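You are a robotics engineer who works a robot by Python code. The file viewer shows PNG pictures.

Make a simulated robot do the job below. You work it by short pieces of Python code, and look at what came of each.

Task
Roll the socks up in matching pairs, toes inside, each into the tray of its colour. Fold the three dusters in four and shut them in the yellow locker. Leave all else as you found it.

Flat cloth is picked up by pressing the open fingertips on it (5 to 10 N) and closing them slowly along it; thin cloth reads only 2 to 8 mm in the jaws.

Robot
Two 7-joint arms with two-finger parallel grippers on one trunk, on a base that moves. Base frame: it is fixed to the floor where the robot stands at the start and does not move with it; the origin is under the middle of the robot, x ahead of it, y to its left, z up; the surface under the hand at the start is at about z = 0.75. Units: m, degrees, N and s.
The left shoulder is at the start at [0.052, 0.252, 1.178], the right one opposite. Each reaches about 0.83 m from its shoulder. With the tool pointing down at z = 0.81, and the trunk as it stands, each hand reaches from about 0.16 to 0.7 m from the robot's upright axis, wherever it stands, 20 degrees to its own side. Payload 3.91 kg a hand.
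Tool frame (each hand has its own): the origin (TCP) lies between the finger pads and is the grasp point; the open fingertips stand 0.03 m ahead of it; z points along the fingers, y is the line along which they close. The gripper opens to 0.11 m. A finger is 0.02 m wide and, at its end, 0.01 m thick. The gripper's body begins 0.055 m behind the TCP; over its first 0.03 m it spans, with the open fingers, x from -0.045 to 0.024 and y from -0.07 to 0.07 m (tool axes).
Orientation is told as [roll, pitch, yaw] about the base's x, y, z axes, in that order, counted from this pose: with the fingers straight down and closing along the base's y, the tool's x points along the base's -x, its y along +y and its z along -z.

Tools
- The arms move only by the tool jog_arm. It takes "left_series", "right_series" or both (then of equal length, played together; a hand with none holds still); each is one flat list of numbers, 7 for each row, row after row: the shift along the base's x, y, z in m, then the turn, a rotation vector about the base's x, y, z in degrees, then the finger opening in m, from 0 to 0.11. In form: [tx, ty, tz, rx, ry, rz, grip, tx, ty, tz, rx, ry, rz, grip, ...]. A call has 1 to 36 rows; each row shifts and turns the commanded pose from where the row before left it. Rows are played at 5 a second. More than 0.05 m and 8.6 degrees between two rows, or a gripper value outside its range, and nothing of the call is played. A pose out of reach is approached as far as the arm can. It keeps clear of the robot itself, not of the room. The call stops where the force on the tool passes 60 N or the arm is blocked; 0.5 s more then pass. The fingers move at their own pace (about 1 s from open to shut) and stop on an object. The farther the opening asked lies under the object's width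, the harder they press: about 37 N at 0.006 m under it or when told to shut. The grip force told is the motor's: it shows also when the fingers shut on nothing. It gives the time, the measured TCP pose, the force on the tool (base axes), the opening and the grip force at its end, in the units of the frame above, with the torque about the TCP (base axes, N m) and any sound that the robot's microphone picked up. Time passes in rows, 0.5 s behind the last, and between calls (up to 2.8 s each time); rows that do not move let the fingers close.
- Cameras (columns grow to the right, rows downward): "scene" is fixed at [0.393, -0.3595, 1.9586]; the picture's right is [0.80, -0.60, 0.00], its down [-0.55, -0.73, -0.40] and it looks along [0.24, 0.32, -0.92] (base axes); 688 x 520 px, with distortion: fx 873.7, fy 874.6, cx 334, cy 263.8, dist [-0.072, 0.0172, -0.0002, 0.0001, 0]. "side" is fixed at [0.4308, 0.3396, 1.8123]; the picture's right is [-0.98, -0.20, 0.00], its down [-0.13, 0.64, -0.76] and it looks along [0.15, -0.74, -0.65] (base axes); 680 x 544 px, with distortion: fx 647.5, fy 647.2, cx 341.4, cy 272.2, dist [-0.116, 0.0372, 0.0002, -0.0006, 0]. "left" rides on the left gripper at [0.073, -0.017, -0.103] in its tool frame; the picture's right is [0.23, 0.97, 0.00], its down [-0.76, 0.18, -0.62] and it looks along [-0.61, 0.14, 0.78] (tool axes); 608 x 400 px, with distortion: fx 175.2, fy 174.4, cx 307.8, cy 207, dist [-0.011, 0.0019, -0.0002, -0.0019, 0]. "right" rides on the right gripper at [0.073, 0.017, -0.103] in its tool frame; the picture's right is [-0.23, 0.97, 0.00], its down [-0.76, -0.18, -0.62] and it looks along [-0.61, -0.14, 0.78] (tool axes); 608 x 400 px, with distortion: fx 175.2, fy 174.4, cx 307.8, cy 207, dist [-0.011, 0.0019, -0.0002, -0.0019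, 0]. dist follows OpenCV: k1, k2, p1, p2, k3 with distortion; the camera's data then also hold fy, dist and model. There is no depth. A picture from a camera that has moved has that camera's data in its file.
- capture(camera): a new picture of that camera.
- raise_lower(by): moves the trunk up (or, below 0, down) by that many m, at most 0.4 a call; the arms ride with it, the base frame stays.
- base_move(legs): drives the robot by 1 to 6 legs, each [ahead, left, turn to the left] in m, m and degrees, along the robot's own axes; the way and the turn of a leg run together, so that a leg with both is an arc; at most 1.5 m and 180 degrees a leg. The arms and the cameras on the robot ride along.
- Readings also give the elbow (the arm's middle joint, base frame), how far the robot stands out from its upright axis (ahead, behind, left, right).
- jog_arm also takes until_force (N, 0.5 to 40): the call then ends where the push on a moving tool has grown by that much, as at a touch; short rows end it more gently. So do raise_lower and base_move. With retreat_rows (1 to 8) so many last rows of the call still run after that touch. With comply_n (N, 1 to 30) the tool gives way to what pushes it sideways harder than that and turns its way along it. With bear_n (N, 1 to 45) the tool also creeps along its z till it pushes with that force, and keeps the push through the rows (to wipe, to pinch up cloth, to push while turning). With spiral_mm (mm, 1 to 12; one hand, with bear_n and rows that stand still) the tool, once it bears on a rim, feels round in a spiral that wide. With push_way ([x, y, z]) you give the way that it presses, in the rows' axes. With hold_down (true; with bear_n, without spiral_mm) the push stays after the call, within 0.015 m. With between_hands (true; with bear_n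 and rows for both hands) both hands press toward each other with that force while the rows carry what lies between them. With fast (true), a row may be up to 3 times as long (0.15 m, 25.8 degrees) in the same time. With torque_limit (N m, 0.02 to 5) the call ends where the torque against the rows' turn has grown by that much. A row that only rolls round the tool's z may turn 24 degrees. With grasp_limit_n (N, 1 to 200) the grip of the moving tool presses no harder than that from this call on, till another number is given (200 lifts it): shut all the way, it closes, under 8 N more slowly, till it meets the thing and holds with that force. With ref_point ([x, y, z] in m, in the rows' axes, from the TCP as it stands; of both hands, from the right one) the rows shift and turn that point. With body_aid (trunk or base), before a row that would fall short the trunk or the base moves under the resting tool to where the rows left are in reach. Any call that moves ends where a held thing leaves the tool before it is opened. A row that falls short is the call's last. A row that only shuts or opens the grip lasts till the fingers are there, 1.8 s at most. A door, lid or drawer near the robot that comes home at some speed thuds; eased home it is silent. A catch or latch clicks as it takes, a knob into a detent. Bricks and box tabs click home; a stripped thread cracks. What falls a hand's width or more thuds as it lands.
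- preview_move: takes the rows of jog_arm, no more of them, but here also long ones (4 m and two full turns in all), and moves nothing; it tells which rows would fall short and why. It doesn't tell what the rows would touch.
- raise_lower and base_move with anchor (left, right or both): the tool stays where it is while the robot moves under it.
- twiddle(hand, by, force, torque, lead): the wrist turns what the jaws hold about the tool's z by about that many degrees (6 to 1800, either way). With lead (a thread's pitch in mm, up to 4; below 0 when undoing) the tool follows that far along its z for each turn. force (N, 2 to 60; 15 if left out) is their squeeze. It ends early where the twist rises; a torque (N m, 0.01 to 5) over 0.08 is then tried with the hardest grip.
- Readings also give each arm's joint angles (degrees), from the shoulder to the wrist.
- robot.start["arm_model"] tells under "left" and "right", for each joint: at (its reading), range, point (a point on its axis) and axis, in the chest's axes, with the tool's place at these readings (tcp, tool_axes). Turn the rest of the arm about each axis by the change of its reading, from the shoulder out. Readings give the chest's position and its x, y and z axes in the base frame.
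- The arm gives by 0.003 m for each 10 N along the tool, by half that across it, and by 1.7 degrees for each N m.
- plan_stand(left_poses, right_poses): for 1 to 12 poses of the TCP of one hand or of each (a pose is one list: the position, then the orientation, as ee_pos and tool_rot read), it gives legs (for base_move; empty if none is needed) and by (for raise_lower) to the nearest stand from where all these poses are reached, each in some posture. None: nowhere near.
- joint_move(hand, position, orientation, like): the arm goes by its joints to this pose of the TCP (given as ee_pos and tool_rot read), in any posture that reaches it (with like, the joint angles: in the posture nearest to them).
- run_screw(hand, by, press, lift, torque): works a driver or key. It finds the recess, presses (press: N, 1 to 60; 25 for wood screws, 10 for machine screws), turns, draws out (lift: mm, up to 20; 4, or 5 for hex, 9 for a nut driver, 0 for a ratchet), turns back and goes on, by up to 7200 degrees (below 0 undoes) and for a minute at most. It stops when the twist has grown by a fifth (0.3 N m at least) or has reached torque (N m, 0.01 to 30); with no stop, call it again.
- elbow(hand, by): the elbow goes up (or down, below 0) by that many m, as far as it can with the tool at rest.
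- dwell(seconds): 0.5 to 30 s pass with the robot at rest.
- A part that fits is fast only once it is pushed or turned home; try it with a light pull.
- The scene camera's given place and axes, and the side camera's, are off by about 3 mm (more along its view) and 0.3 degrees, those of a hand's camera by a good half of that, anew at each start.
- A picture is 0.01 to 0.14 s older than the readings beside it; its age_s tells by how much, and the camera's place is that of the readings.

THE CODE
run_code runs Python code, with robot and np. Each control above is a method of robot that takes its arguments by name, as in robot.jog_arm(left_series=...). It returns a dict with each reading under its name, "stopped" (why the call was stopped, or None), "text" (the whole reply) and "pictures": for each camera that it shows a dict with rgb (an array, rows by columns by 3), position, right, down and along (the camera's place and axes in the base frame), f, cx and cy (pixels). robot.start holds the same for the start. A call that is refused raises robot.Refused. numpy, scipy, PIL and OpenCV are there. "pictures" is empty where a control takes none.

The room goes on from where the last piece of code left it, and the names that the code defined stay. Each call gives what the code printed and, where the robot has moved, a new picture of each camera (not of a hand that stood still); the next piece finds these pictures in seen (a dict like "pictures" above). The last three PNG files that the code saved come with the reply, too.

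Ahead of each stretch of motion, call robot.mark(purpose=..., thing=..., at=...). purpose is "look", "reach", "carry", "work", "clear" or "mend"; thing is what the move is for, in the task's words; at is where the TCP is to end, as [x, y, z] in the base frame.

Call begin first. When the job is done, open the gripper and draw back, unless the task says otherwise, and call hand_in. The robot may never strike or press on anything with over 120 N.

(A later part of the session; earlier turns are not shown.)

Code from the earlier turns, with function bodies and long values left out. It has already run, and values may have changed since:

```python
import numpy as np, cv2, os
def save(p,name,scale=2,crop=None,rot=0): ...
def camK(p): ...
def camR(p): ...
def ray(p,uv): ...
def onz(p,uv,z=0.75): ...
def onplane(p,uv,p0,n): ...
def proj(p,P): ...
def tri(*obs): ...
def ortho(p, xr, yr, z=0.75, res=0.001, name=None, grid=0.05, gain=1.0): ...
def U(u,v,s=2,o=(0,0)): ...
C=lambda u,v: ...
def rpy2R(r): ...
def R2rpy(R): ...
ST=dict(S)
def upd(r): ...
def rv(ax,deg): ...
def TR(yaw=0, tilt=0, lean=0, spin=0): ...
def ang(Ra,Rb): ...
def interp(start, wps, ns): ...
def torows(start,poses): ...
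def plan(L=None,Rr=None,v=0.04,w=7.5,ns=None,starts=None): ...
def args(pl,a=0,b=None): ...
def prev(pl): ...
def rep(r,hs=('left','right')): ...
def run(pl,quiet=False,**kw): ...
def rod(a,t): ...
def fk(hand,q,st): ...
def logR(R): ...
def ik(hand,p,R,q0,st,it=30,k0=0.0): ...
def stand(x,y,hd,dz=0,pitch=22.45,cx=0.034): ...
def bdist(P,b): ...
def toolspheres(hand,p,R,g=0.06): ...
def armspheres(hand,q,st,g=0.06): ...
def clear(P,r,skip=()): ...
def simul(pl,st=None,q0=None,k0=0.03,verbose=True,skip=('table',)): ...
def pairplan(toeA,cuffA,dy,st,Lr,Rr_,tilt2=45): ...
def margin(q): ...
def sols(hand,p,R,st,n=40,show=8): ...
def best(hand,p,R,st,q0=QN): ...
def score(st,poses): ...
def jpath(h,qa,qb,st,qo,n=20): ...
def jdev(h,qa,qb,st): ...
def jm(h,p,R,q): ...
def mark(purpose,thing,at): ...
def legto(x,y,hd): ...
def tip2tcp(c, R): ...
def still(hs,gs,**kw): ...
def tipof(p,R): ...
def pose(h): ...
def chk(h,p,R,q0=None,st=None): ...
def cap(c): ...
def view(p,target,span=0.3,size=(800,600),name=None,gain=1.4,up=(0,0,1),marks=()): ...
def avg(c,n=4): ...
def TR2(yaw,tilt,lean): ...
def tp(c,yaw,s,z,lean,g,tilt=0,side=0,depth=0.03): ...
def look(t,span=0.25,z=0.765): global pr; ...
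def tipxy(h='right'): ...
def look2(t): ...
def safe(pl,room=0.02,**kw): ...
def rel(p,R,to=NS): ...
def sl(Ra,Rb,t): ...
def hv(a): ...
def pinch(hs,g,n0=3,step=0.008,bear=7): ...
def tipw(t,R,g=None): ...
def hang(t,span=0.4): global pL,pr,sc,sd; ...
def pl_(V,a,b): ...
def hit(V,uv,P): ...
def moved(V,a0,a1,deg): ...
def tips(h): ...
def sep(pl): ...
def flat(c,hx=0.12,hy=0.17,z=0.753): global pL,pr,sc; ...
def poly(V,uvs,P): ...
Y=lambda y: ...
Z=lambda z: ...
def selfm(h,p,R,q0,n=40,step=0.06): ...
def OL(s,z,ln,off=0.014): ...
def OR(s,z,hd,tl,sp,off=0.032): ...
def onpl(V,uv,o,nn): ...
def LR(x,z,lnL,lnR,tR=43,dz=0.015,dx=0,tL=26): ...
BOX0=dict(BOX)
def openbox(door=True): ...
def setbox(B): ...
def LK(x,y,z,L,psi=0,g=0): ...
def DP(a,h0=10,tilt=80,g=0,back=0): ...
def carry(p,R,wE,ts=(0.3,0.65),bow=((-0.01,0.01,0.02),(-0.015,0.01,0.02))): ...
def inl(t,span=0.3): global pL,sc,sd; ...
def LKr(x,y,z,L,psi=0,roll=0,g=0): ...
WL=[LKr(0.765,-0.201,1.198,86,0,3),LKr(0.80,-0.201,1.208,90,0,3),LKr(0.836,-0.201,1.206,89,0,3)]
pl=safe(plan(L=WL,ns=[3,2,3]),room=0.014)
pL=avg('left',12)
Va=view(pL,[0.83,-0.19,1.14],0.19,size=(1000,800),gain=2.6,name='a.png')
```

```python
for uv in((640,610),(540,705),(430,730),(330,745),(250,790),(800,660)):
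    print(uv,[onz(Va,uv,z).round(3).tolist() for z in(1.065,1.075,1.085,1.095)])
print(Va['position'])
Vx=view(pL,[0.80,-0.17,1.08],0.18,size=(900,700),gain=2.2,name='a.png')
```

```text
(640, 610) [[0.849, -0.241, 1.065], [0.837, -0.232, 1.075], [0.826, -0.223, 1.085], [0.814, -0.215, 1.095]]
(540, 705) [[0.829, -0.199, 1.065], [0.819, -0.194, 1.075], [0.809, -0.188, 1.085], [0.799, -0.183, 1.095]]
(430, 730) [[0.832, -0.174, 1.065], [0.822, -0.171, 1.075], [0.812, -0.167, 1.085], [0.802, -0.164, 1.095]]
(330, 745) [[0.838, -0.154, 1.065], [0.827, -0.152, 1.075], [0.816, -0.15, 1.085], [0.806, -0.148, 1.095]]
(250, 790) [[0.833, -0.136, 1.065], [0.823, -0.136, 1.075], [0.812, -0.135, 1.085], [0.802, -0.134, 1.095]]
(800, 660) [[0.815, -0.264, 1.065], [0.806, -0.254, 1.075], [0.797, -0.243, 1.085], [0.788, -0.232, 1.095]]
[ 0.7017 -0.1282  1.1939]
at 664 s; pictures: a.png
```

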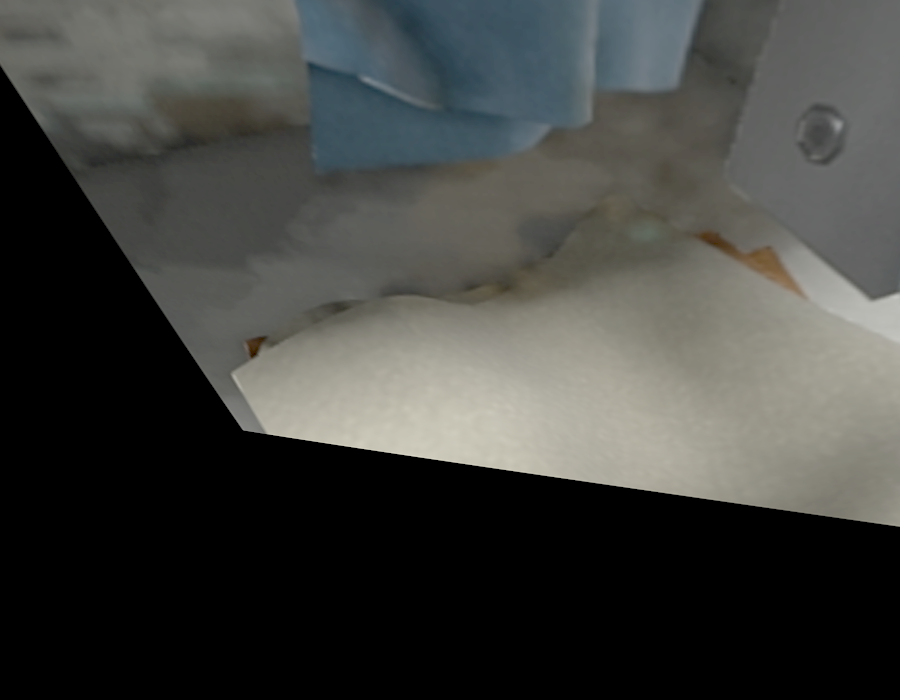

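```python
WL=[LKr(0.849,-0.201,1.188,82,0,3),LKr(0.846,-0.201,1.162,74,0,3),LKr(0.81,-0.201,1.159,72,0,3),LKr(0.775,-0.201,1.150,68,0,3),LKr(0.748,-0.201,1.136,63,0,3)]
pl=plan(L=WL,ns=[2,3,3,3,3]);simul(pl)
pl=safe(pl,room=0.012)
mark('carry','blue duster',LKr(0.72,-0.201,1.11,54)[0])
run(pl)
pL=avg('left',12)
Va=view(pL,[0.785,-0.19,1.11],0.17,size=(1000,700),gain=2.6,name='a.png')
```

```text
1 left [114.   5. -85.  49.  11. -57. -14.] el [0.43 0.03 1.19]
4 left [113.   4. -80.  46.  17. -59. -22.] el [0.43 0.02 1.19]
7 left [111.   9. -77.  60.  16. -69. -22.] el [0.44 0.05 1.18]
10 left [109.  11. -74.  70.  18. -77. -23.] el [0.44 0.07 1.17]
13 left [107.  12. -72.  75.  21. -84. -24.] el [0.44 0.07 1.16]
{'left err': (np.float64(0.0), 13), 'left room': (0.02, 'lkC', 0), 'left table': (0.347, 13), 'arms': (0.138, 13)}
{'left err': (np.float64(0.0), 13), 'left room': (0.02, 'lkC', 0), 'left table': (0.347, 13), 'arms': (0.138, 13)}
t 666.9 stopped: None
  left [ 0.7208 -0.2012  1.1505] [62.7, 3.0, -90.2] F [-2.4, -4.9, 2.1] gap 0.0028 37.1 q [116.0, 13.5, -85.0, 75.1, 31.2, -80.0, -16.2] el [0.438, 0.0791, 1.2012]
  >> left joints allow a turn about the tool's z of: [180.0, -240.0]
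  wall 21.9
at 667 s; pictures: scene, left, side, a.png
```

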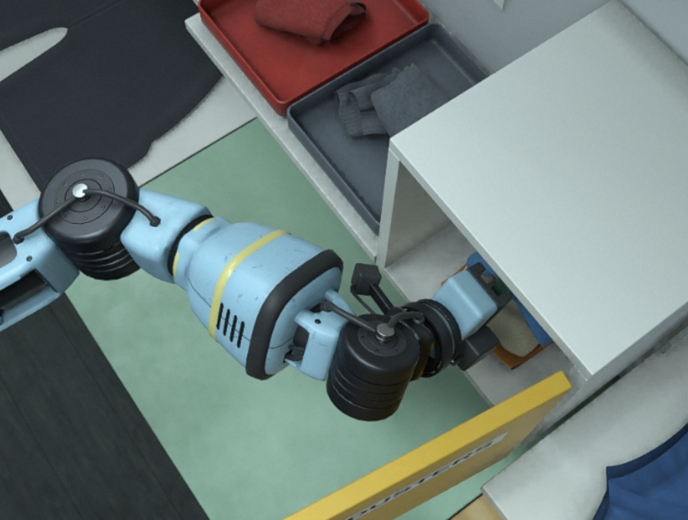

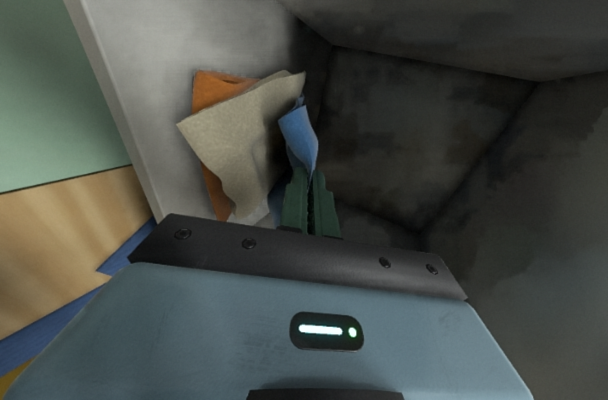

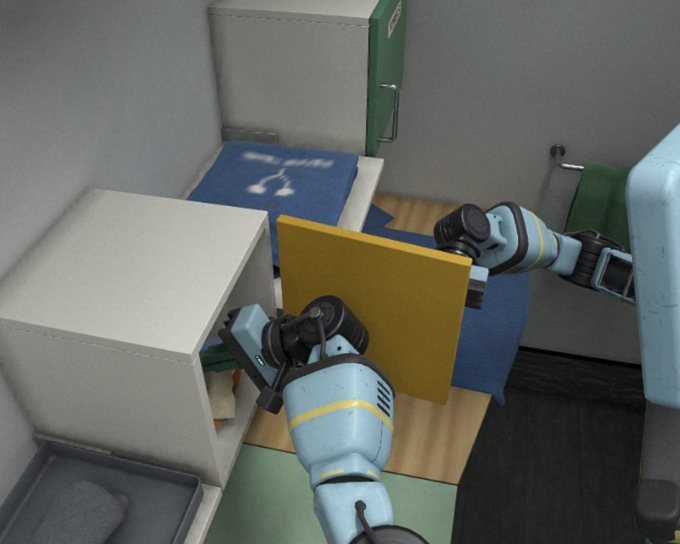

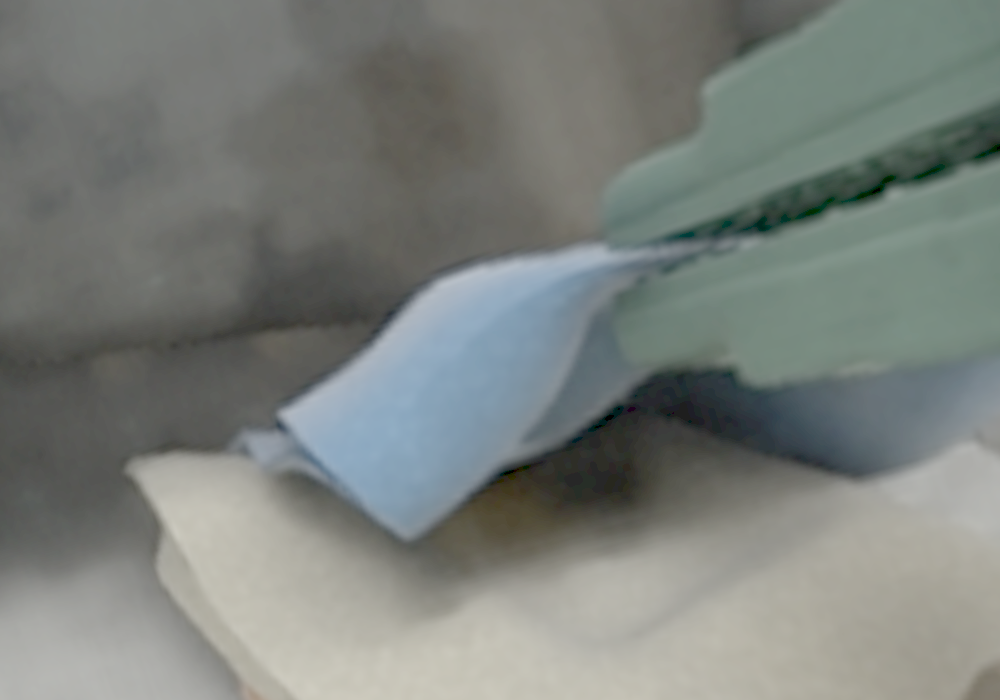

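```python
WL=[LKr(0.73,-0.2,1.12,58,0,2),LKr(0.719,-0.2,1.106,55,0,1)]
pl=safe(plan(L=WL,ns=[2,2]),room=0.012)
run(pl)
pL=avg('left',10);sc=avg('scene',3)
Va=view(pL,[0.77,-0.19,1.095],0.19,size=(1000,700),gain=2.2,name='a.png')
ortho(sc,(0.65,0.79),(-0.31,-0.09),z=1.095,res=0.0003,grid=0.02,gain=1.5,name='b.png');
```

```text
{'left err': (np.float64(0.0), 3), 'left room': (0.022, 'door2', 3), 'left table': (0.352, 3), 'arms': (0.132, 3)}
t 668.0 stopped: None
  left [ 0.6946 -0.2003  1.1231] [55.1, 0.7, -90.1] F [-2.2, -4.3, 2.2] gap 0.0025 37.0 q [113.7, 14.9, -82.4, 79.5, 36.3, -84.1, -14.9] el [0.4389, 0.088, 1.189]
  >> left joints allow a turn about the tool's z of: [180.0, -230.0]
  wall 11.0
at 668 s; pictures: scene, left, side, a.png, b.png
```

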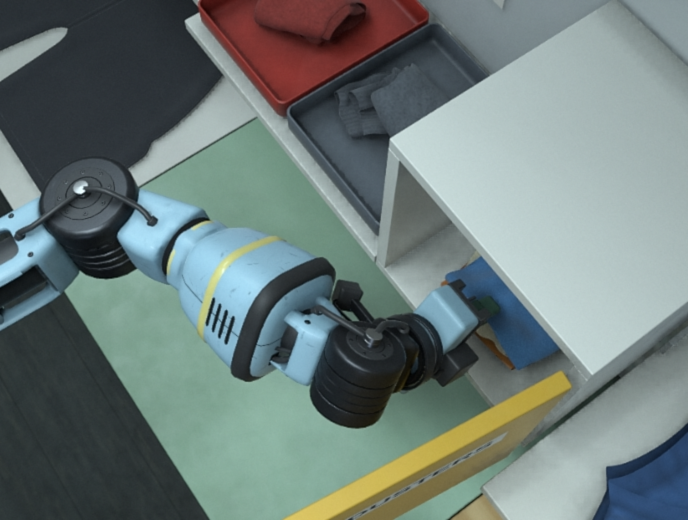

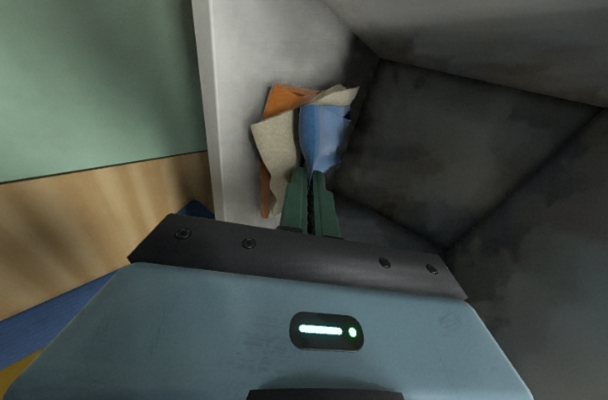

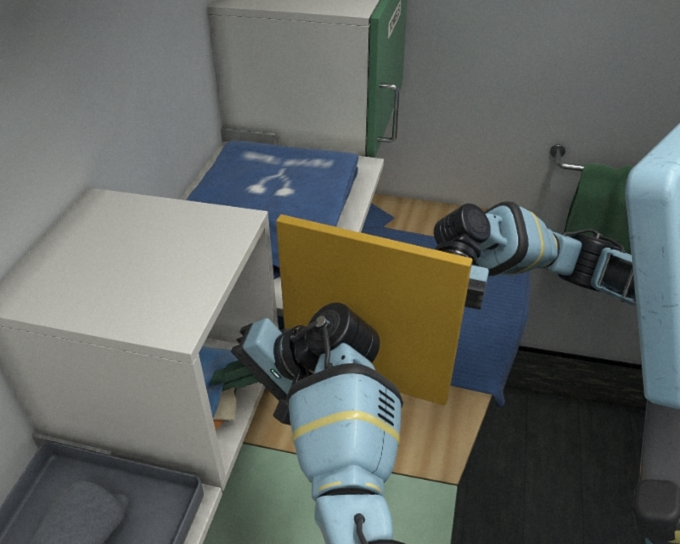

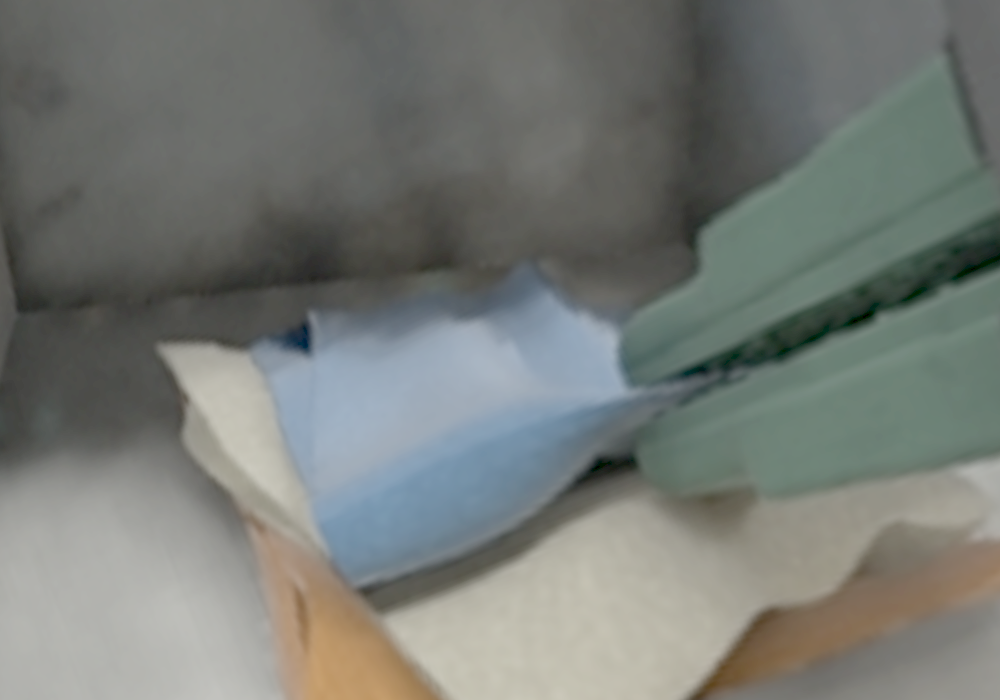

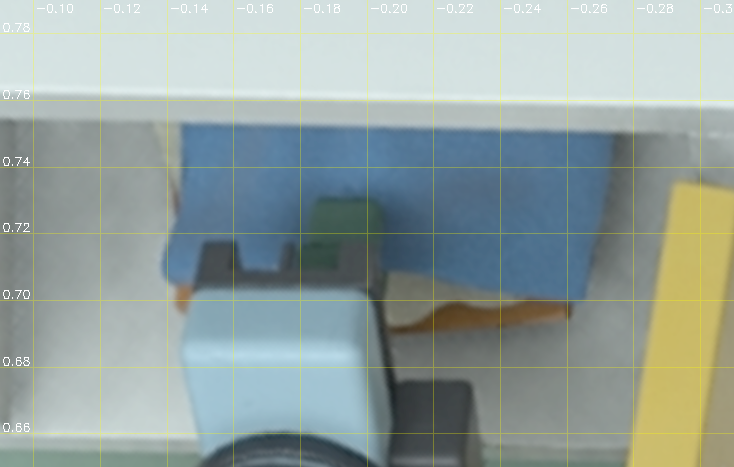

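```python
WL=[LKr(0.717,-0.2,1.109,55,0,1,0.017),LKr(0.692,-0.199,1.122,56,-1,0,0.022),LKr(0.655,-0.193,1.16,58,-5,0,0.04)]
pl=safe(plan(L=WL,ns=[3,2,3]),room=0.012)
mark('clear','blue duster',WL[-1][0])
run(pl)
pL=avg('left',10);sc=avg('scene',3);sd=avg('side',3)
Va=view(pL,[0.76,-0.19,1.09],0.22,size=(1000,700),gain=2.0,name='a.png')
Vb=view(sc,[0.72,-0.2,1.08],0.22,size=(700,600),gain=1.6,name='b.png')
ortho(pL,(0.65,0.92),(-0.33,-0.07),z=1.095,res=0.0004,grid=0.02,gain=2.0,name='c.png');
```

```text
{'left err': (np.float64(0.0), 7), 'left room': (0.02, 'door2', 3), 'left table': (0.352, 0), 'arms': (0.13, 4)}
t 670.1 stopped: None
  left [ 0.6296 -0.1908  1.176 ] [58.0, 0.3, -94.8] F [-2.4, -4.5, 2.1] gap 0.0403 0.0 q [117.4, 20.8, -79.8, 97.3, 38.7, -91.6, -12.6] el [0.4369, 0.1229, 1.213]
  >> left joints allow a turn about the tool's z of: [190.0, -240.0]
  wall 12.2
at 670 s; pictures: scene, left, side, a.png, b.png, c.png
```

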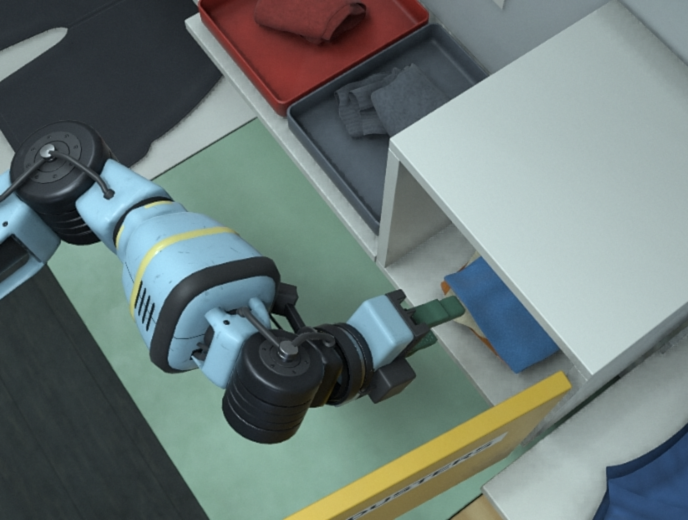

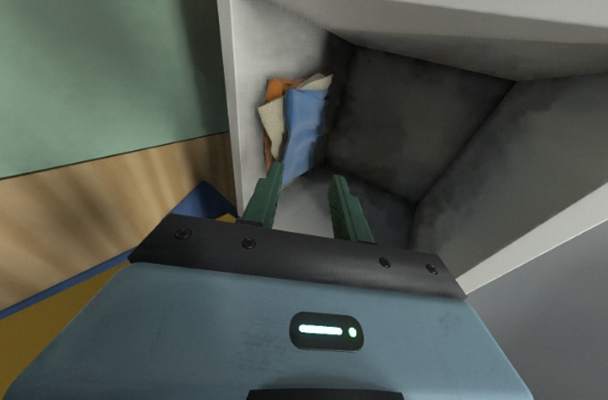

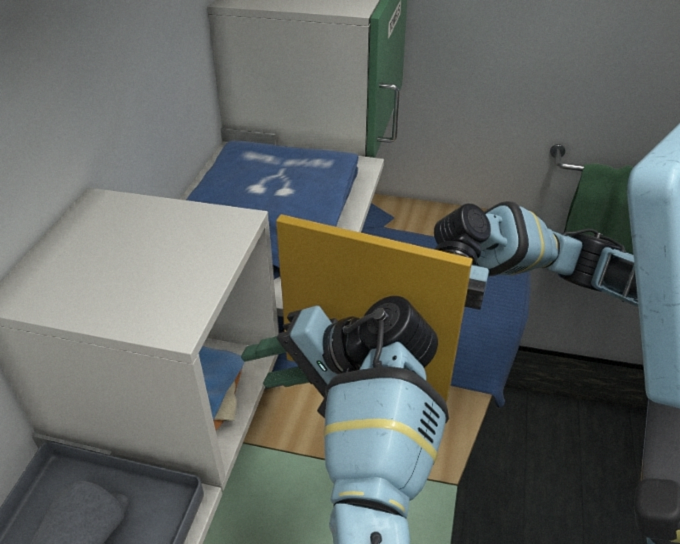

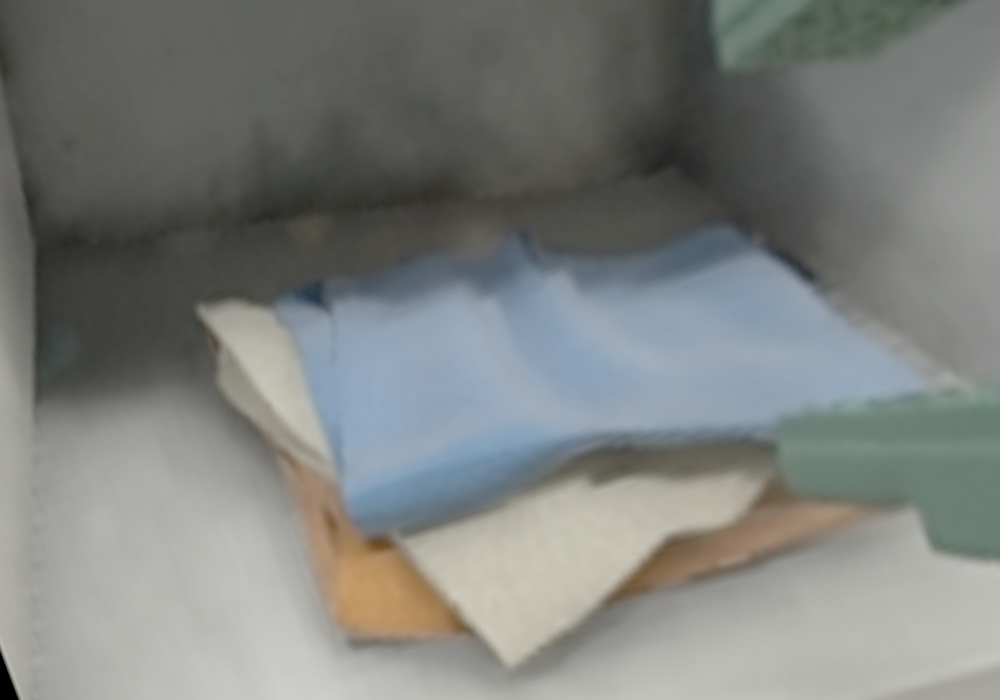

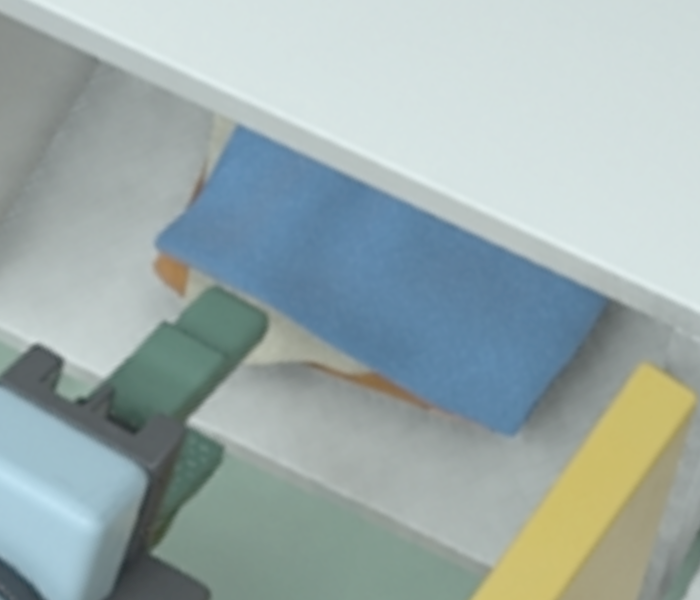

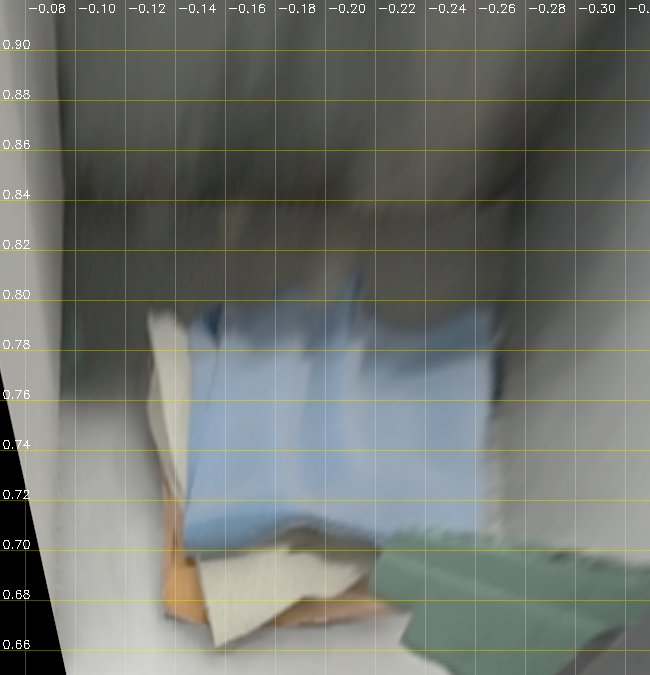

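```python
p,R=pose('left');Rf=TR(-70,25,15)
WL=[tipw([0.595,-0.11,1.13],sl(R,Rf,0.3),0.055),tipw([0.50,0.17,0.99],Rf,0.08)]
pl=safe(plan(L=WL,w=8,v=0.042),room=0.02);simul(pl)
mark('clear','yellow locker',WL[-1][0])
run(pl)
sc=avg('scene',5);sd=avg('side',5)
Vb=view(sc,[0.71,-0.2,1.08],0.2,size=(800,600),gain=1.5,name='a.png')
Vc=view(sd,[0.71,-0.2,1.08],0.16,size=(700,700),gain=1.6,name='b.png')
Vt=view(sc,[0.80,0.15,1.07],0.42,size=(900,700),gain=1.5,name='c.png')
```

```text
{'left err': (np.float64(0.0), 10), 'left room': (0.053, 'door1', 0), 'left table': (0.294, 10), 'arms': (0.147, 0)}
2 left [113.  36. -73. 116.  51. -97.  -3.] el [0.42 0.21 1.19]
10 left [ 86.  96. -65. 127.  88. -59. -22.] el [0.17 0.43 1.19]
{'left err': (np.float64(0.0), 10), 'left room': (0.053, 'door1', 0), 'left table': (0.294, 10), 'arms': (0.147, 0)}
t 672.8 stopped: None
  left [0.4888 0.1792 1.0162] [15.1, -25.1, -70.2] F [-1.3, -2.5, 1.4] gap 0.0804 0.1 q [86.2, 95.8, -64.8, 127.1, 88.1, -59.0, -22.0] el [0.1739, 0.4268, 1.193]
  >> left joints allow a turn about the tool's z of: [150.0, -190.0]
  wall 3.8
at 673 s; pictures: scene, left, side, a.png, b.png, c.png
```

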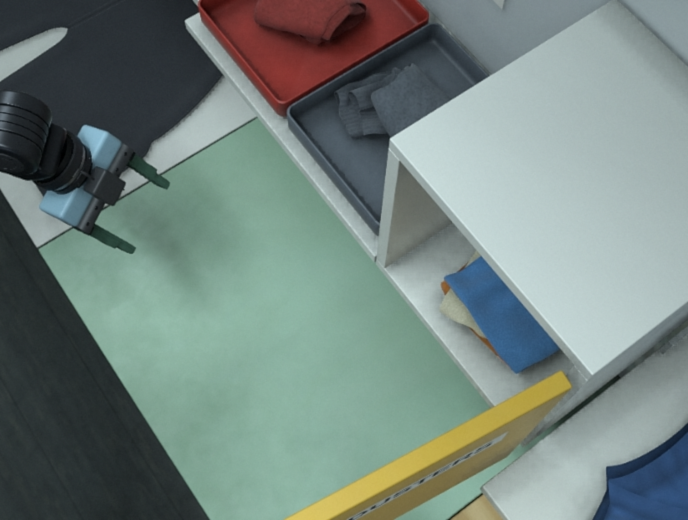

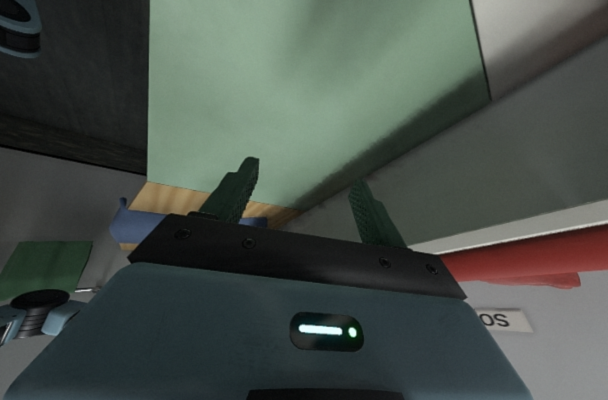

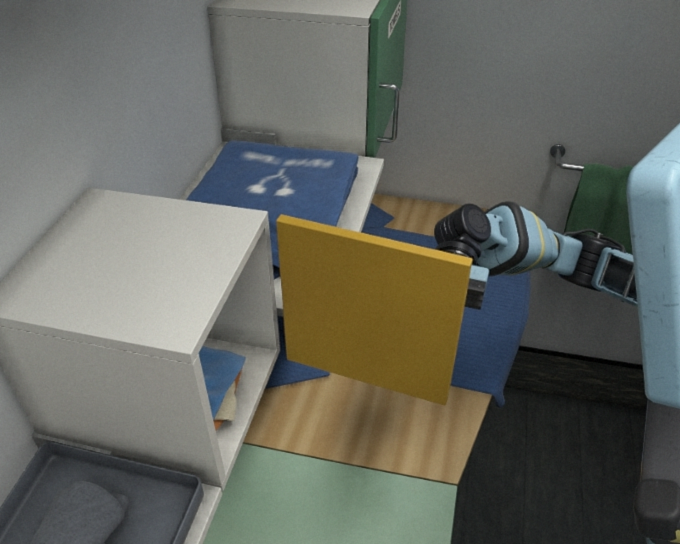

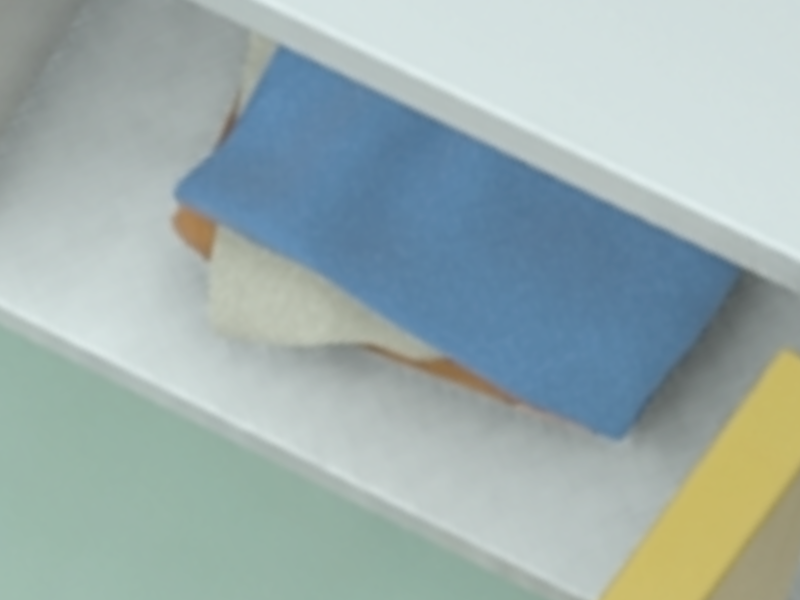

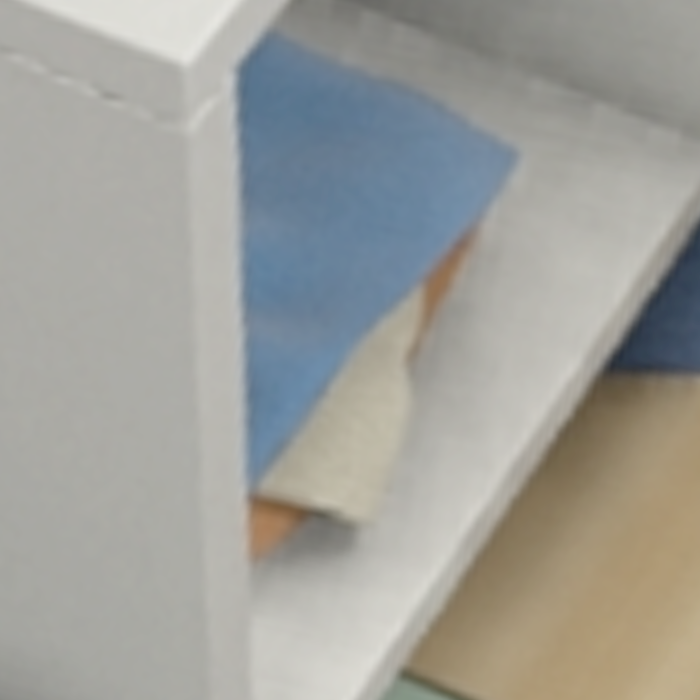

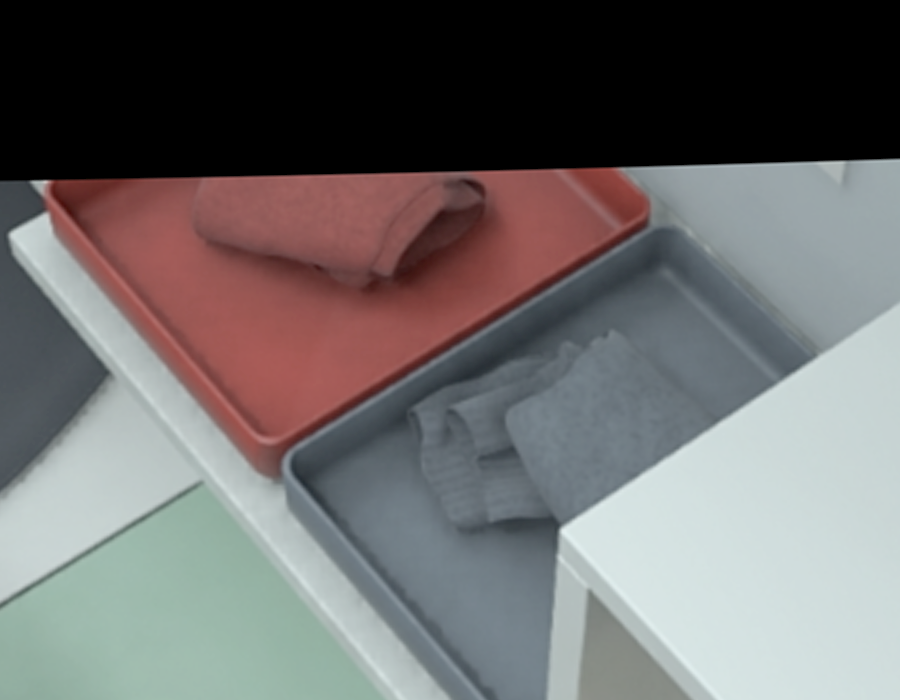

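```python
print('beige FL',tri((Vb,(213,335)),(Vc,(368,524))),'blue FR',tri((Vb,(622,438)),(Vc,(518,152))))
print('sill',onz(Vc,(440,595),1.056),onz(Vb,(300,465),1.056))
r0,R0r=pose('right');print(r0,tips('right'))
# bar centre now and when shut, in the arm's own reckoning
bS=np.array([0.6029,-0.1107,0])+0.015*hv(10.6);bO=np.r_[r0[:2],0]+0.015*hv(R2rpy(R0r)[2])
for H in([0.648,-0.327],[0.648,-0.325],[0.65,-0.327],[0.646,-0.327]):
    H=np.r_[H,0];a=np.degrees(np.arctan2(*(bO-H)[1::-1])-np.arctan2(*(bS-H)[1::-1]))%360
    print(H,np.linalg.norm(bS-H).round(4),np.linalg.norm(bO-H).round(4),round(a,1))
print(ST['right_contact_force'],R2rpy(R0r))
```

```text
beige FL (array([ 0.6841, -0.1612,  1.0741]), [0.0014, 0.0014]) blue FR (array([ 0.6994, -0.2662,  1.0878]), [0.0003, 0.0003])
sill [ 0.6682328  -0.16335725  1.056     ] [ 0.66719433 -0.19328397  1.056     ]
[ 0.4249 -0.3429  1.1425] [ 0.42793912 -0.31354027  1.13713623]
[ 0.648 -0.327  0.   ] 0.2212 0.2217 82.4
[ 0.648 -0.325  0.   ] 0.2192 0.2217 82.8
[ 0.65  -0.327  0.   ] 0.2214 0.2237 81.8
[ 0.646 -0.327  0.   ] 0.2209 0.2197 82.9
[-4.0, -1.8, -0.6] [ -0.6 -79.7  84.7]
at 673 s; pictures: none, as the robot has not moved
```

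```python
H=np.array([0.648,-0.327,0]);rad=0.2214
a_s=np.degrees(np.arctan2(*(bS-H)[1::-1]))
def DC(a,g=0):
    hd=10.6+a*(84.7-10.6)/82.4;R=TR(hd,80)
    b=H+rad*hv(a_s+a);return (np.r_[(b-0.015*hv(hd))[:2],1.1422],R,g)
print(DC(82.4)[0],DC(0)[0])
setbox(openbox(False))
WR=[DC(a) for a in(80,76,70,63,56,49,42,35,28,21.5,16,11.5,8,5.5,3.8,2.6,1.8)]
pl=plan(Rr=WR,ns=[1]*len(WR),w=8.5);print(pl['ns']);pl=safe(pl)
r=robot.preview_move(**args(pl,0,36));print(r['text'][:200]);assert 'every row' in r['text']
mark('work','yellow locker, shutting the door',DC(0)[0])
r=run(pl,comply_n=8)
print(DC(1.8)[0])
```

```text
[ 0.42521727 -0.34305444  1.1422    ] [ 0.60286603 -0.11045489  1.1422    ]
[1, 1, 1, 1, 1, 1, 1, 1, 1, 1, 1, 1, 1, 1, 1, 1, 1]
{'right err': (np.float64(0.0), 16), 'right room': (0.064, 'lkL', 16), 'right table': (0.203, 10), 'arms': (0.215, 16)}
every row is in reach
t 676.7 stopped: None
  right [ 0.601  -0.1111  1.1436] [0.5, -80.2, 11.0] F [8.0, 1.3, 6.2] gap 0.0098 36.7 q [81.1, -7.1, -57.4, 93.6, -7.4, -69.2, 48.9] el [0.2972, -0.3879, 1.023]
  >> right joints allow a turn about the tool's z of: [50.0, -220.0]
  >> heard: click
  wall 5.2
[ 0.59607634 -0.11193306  1.1422    ]
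at 677 s; pictures: scene, right, side
```

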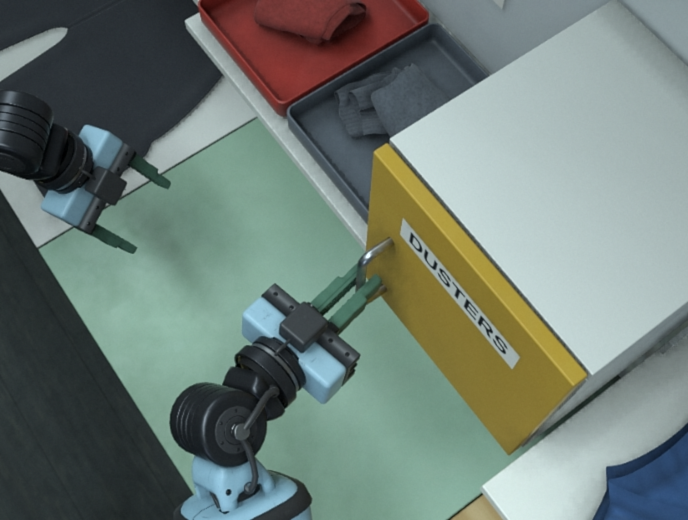

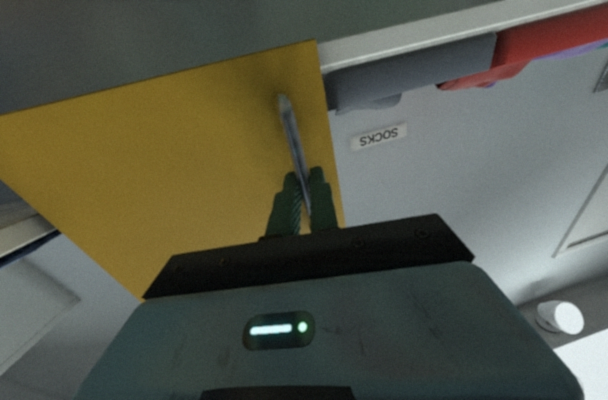

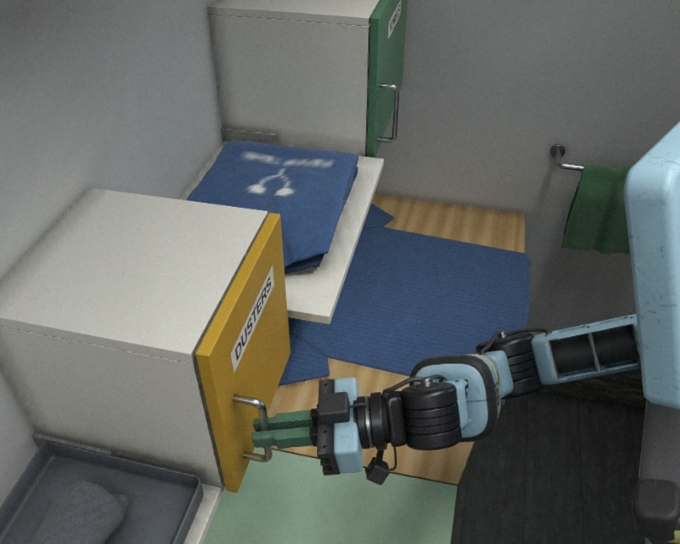

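```python
import inspect
print(DP(0,g=0.045,back=0.0))
print(DP(0,g=0.045,back=0.06))
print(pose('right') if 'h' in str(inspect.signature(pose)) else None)
```

```text
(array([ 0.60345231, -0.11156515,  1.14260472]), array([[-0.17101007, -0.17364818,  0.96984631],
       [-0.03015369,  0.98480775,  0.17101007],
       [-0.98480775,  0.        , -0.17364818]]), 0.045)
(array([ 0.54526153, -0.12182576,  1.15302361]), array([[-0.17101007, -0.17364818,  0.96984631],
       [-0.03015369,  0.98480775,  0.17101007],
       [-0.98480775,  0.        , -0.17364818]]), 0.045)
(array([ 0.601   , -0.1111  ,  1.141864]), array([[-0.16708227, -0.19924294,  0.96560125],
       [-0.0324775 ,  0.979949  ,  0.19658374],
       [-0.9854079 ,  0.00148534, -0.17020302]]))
at 677 s; pictures: none, as the robot has not moved
```

```python
setbox(BOX0)
p,R=pose('right')
z=R[:,2]
end=p-0.11*z+np.array([0,0,-0.0])
pl=plan(Rr=[(p+0.001*z,R,0.045),(p-0.05*z,R,0.05),(end,R,0.08)],ns=[4,3,3])
try:
    safe(pl,room=0.0)
except Exception as e: print('ERR',e)
print(end)
```

```text
{'right err': (np.float64(0.0), 9), 'right room': (0.002, 'handle', 0), 'right table': (0.198, 9), 'arms': (0.213, 4)}
[ 0.49478386 -0.13272421  1.16058633]
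at 677 s; pictures: none, as the robot has not moved
```

```python
mark('clear','yellow locker, door handle',end)
r=run(pl)
```

```text
t 680.8 stopped: None
  right [ 0.4923 -0.1334  1.1611] [2.6, -80.1, 9.4] F [1.8, -0.7, 1.7] gap 0.0795 0.0 q [76.1, -3.1, -58.7, 118.6, -8.7, -87.7, 46.7] el [0.2809, -0.408, 0.996]
  >> right joints allow a turn about the tool's z of: [50.0, -320.0]
  wall 3.7
at 681 s; pictures: scene, right, side
```

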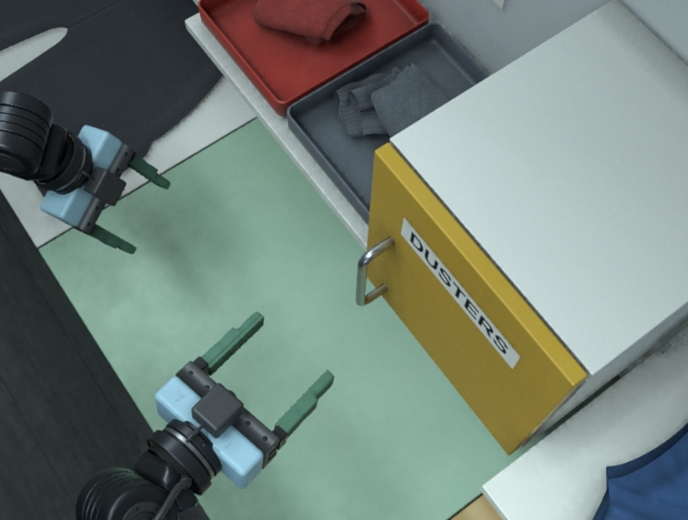

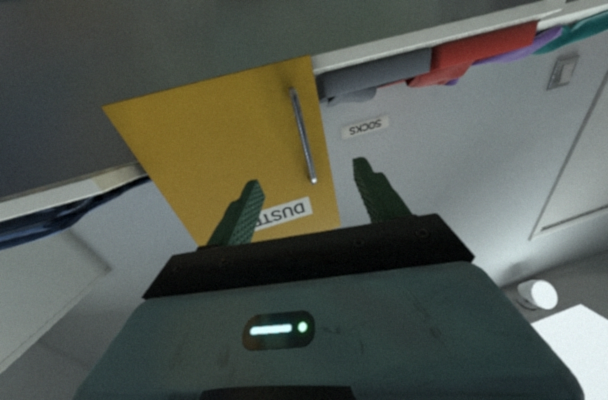

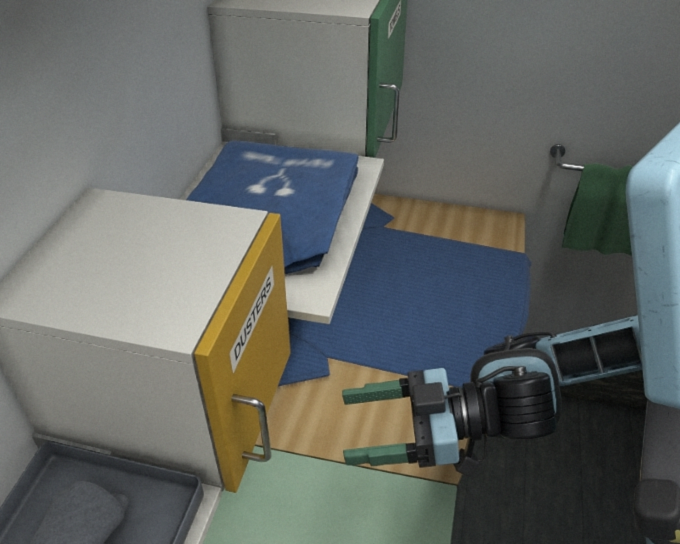

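```python
from PIL import Image
import cv2
for cam in ('scene','side'):
    a=robot.start['pictures'][cam]['rgb']; b=robot.capture(camera=cam)['pictures'][cam]['rgb']
    a=np.asarray(a);b=np.asarray(b)
    d=np.clip(np.abs(cv2.GaussianBlur(a,(3,3),0).astype(int)-cv2.GaussianBlur(b,(3,3),0).astype(int))*3,0,255).astype(np.uint8)
    Image.fromarray(np.hstack([a,b,d])).save(f'final_{cam}.png')
l=np.asarray(robot.capture(camera='left')['pictures']['left']['rgb'])
Image.fromarray(l).resize((1216,800),Image.LANCZOS).save('final_left.png')
```

```text
at 681 s; pictures: final_left.png
```

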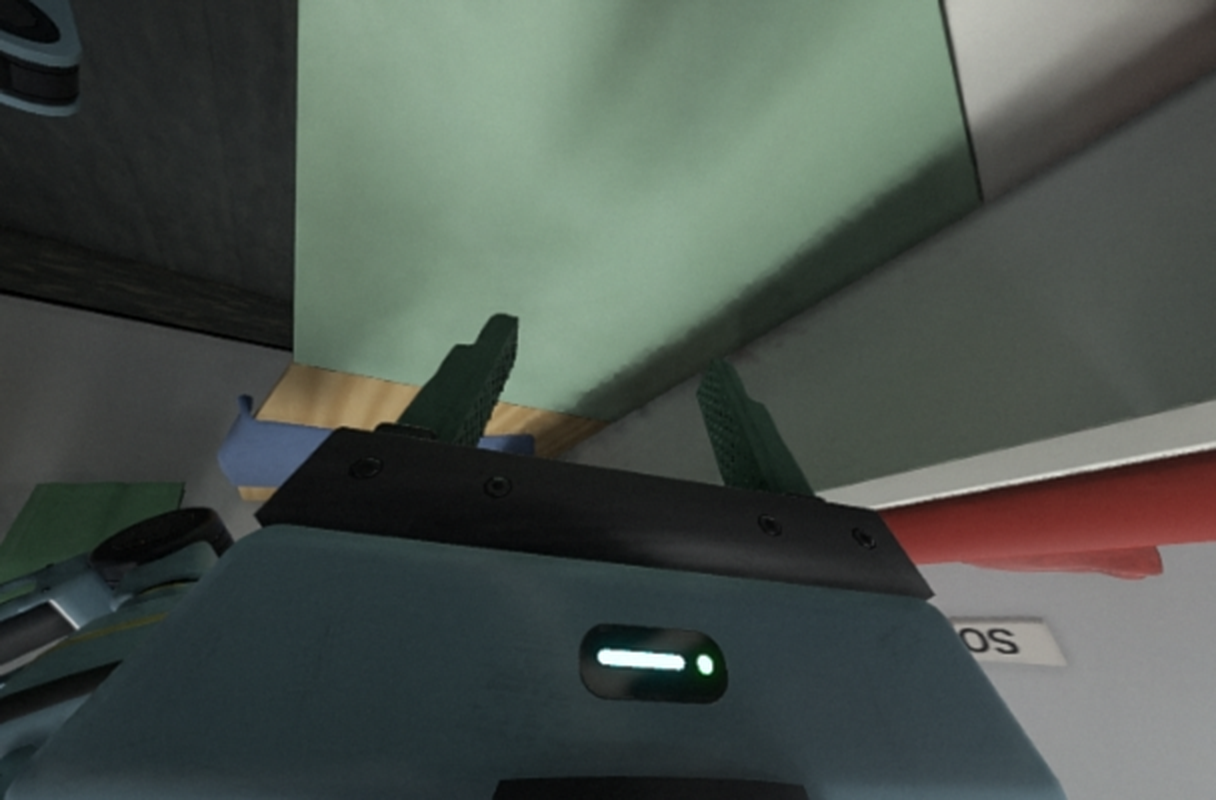

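```python
import os
print(os.getcwd(),[ (f,os.path.getsize(f)) for f in ('final_scene.png','final_side.png')])
for cam in ('scene','side'):
    im=Image.open(f'final_{cam}.png');w,h=im.size
    im.crop((0,0,w*2//3,h)).save(f'cmp_{cam}.png')
```

```text
/workdir/runs/start0 [('final_scene.png', 1222746), ('final_side.png', 1409011)]
at 681 s; pictures: cmp_scene.png, cmp_side.png
```

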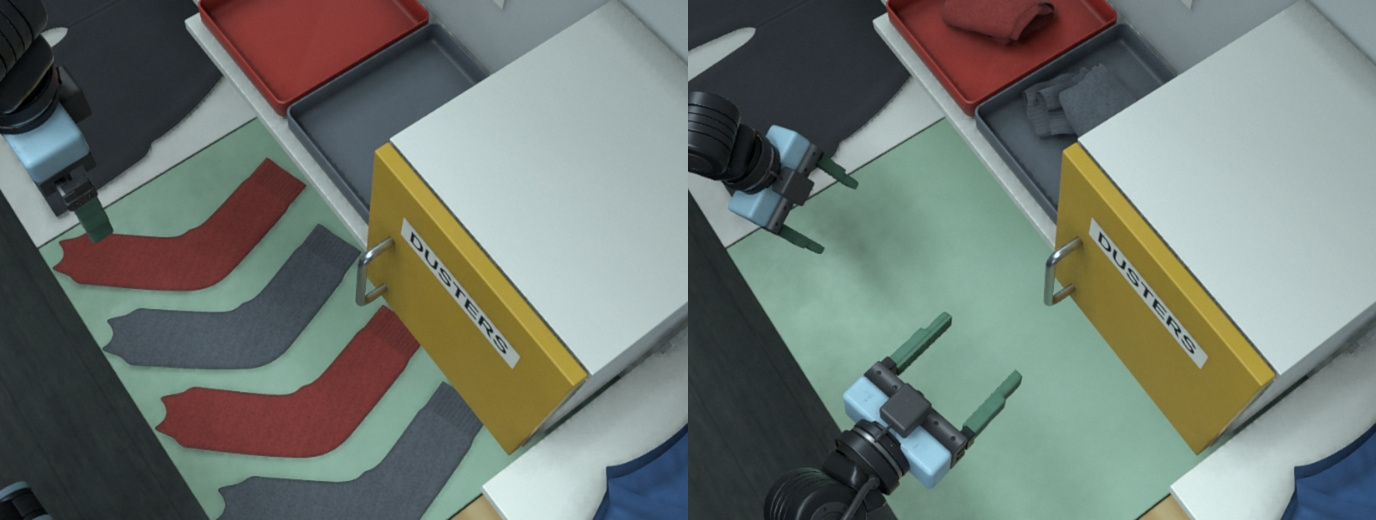

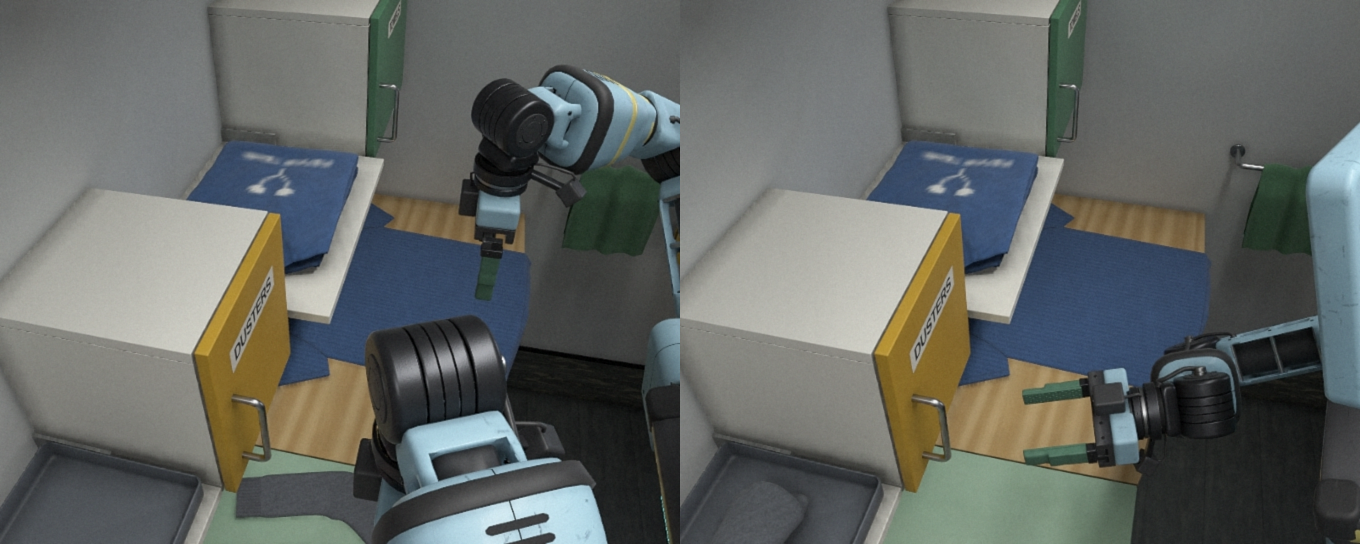

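Request:
hand_in()

```text
Handed in.
```

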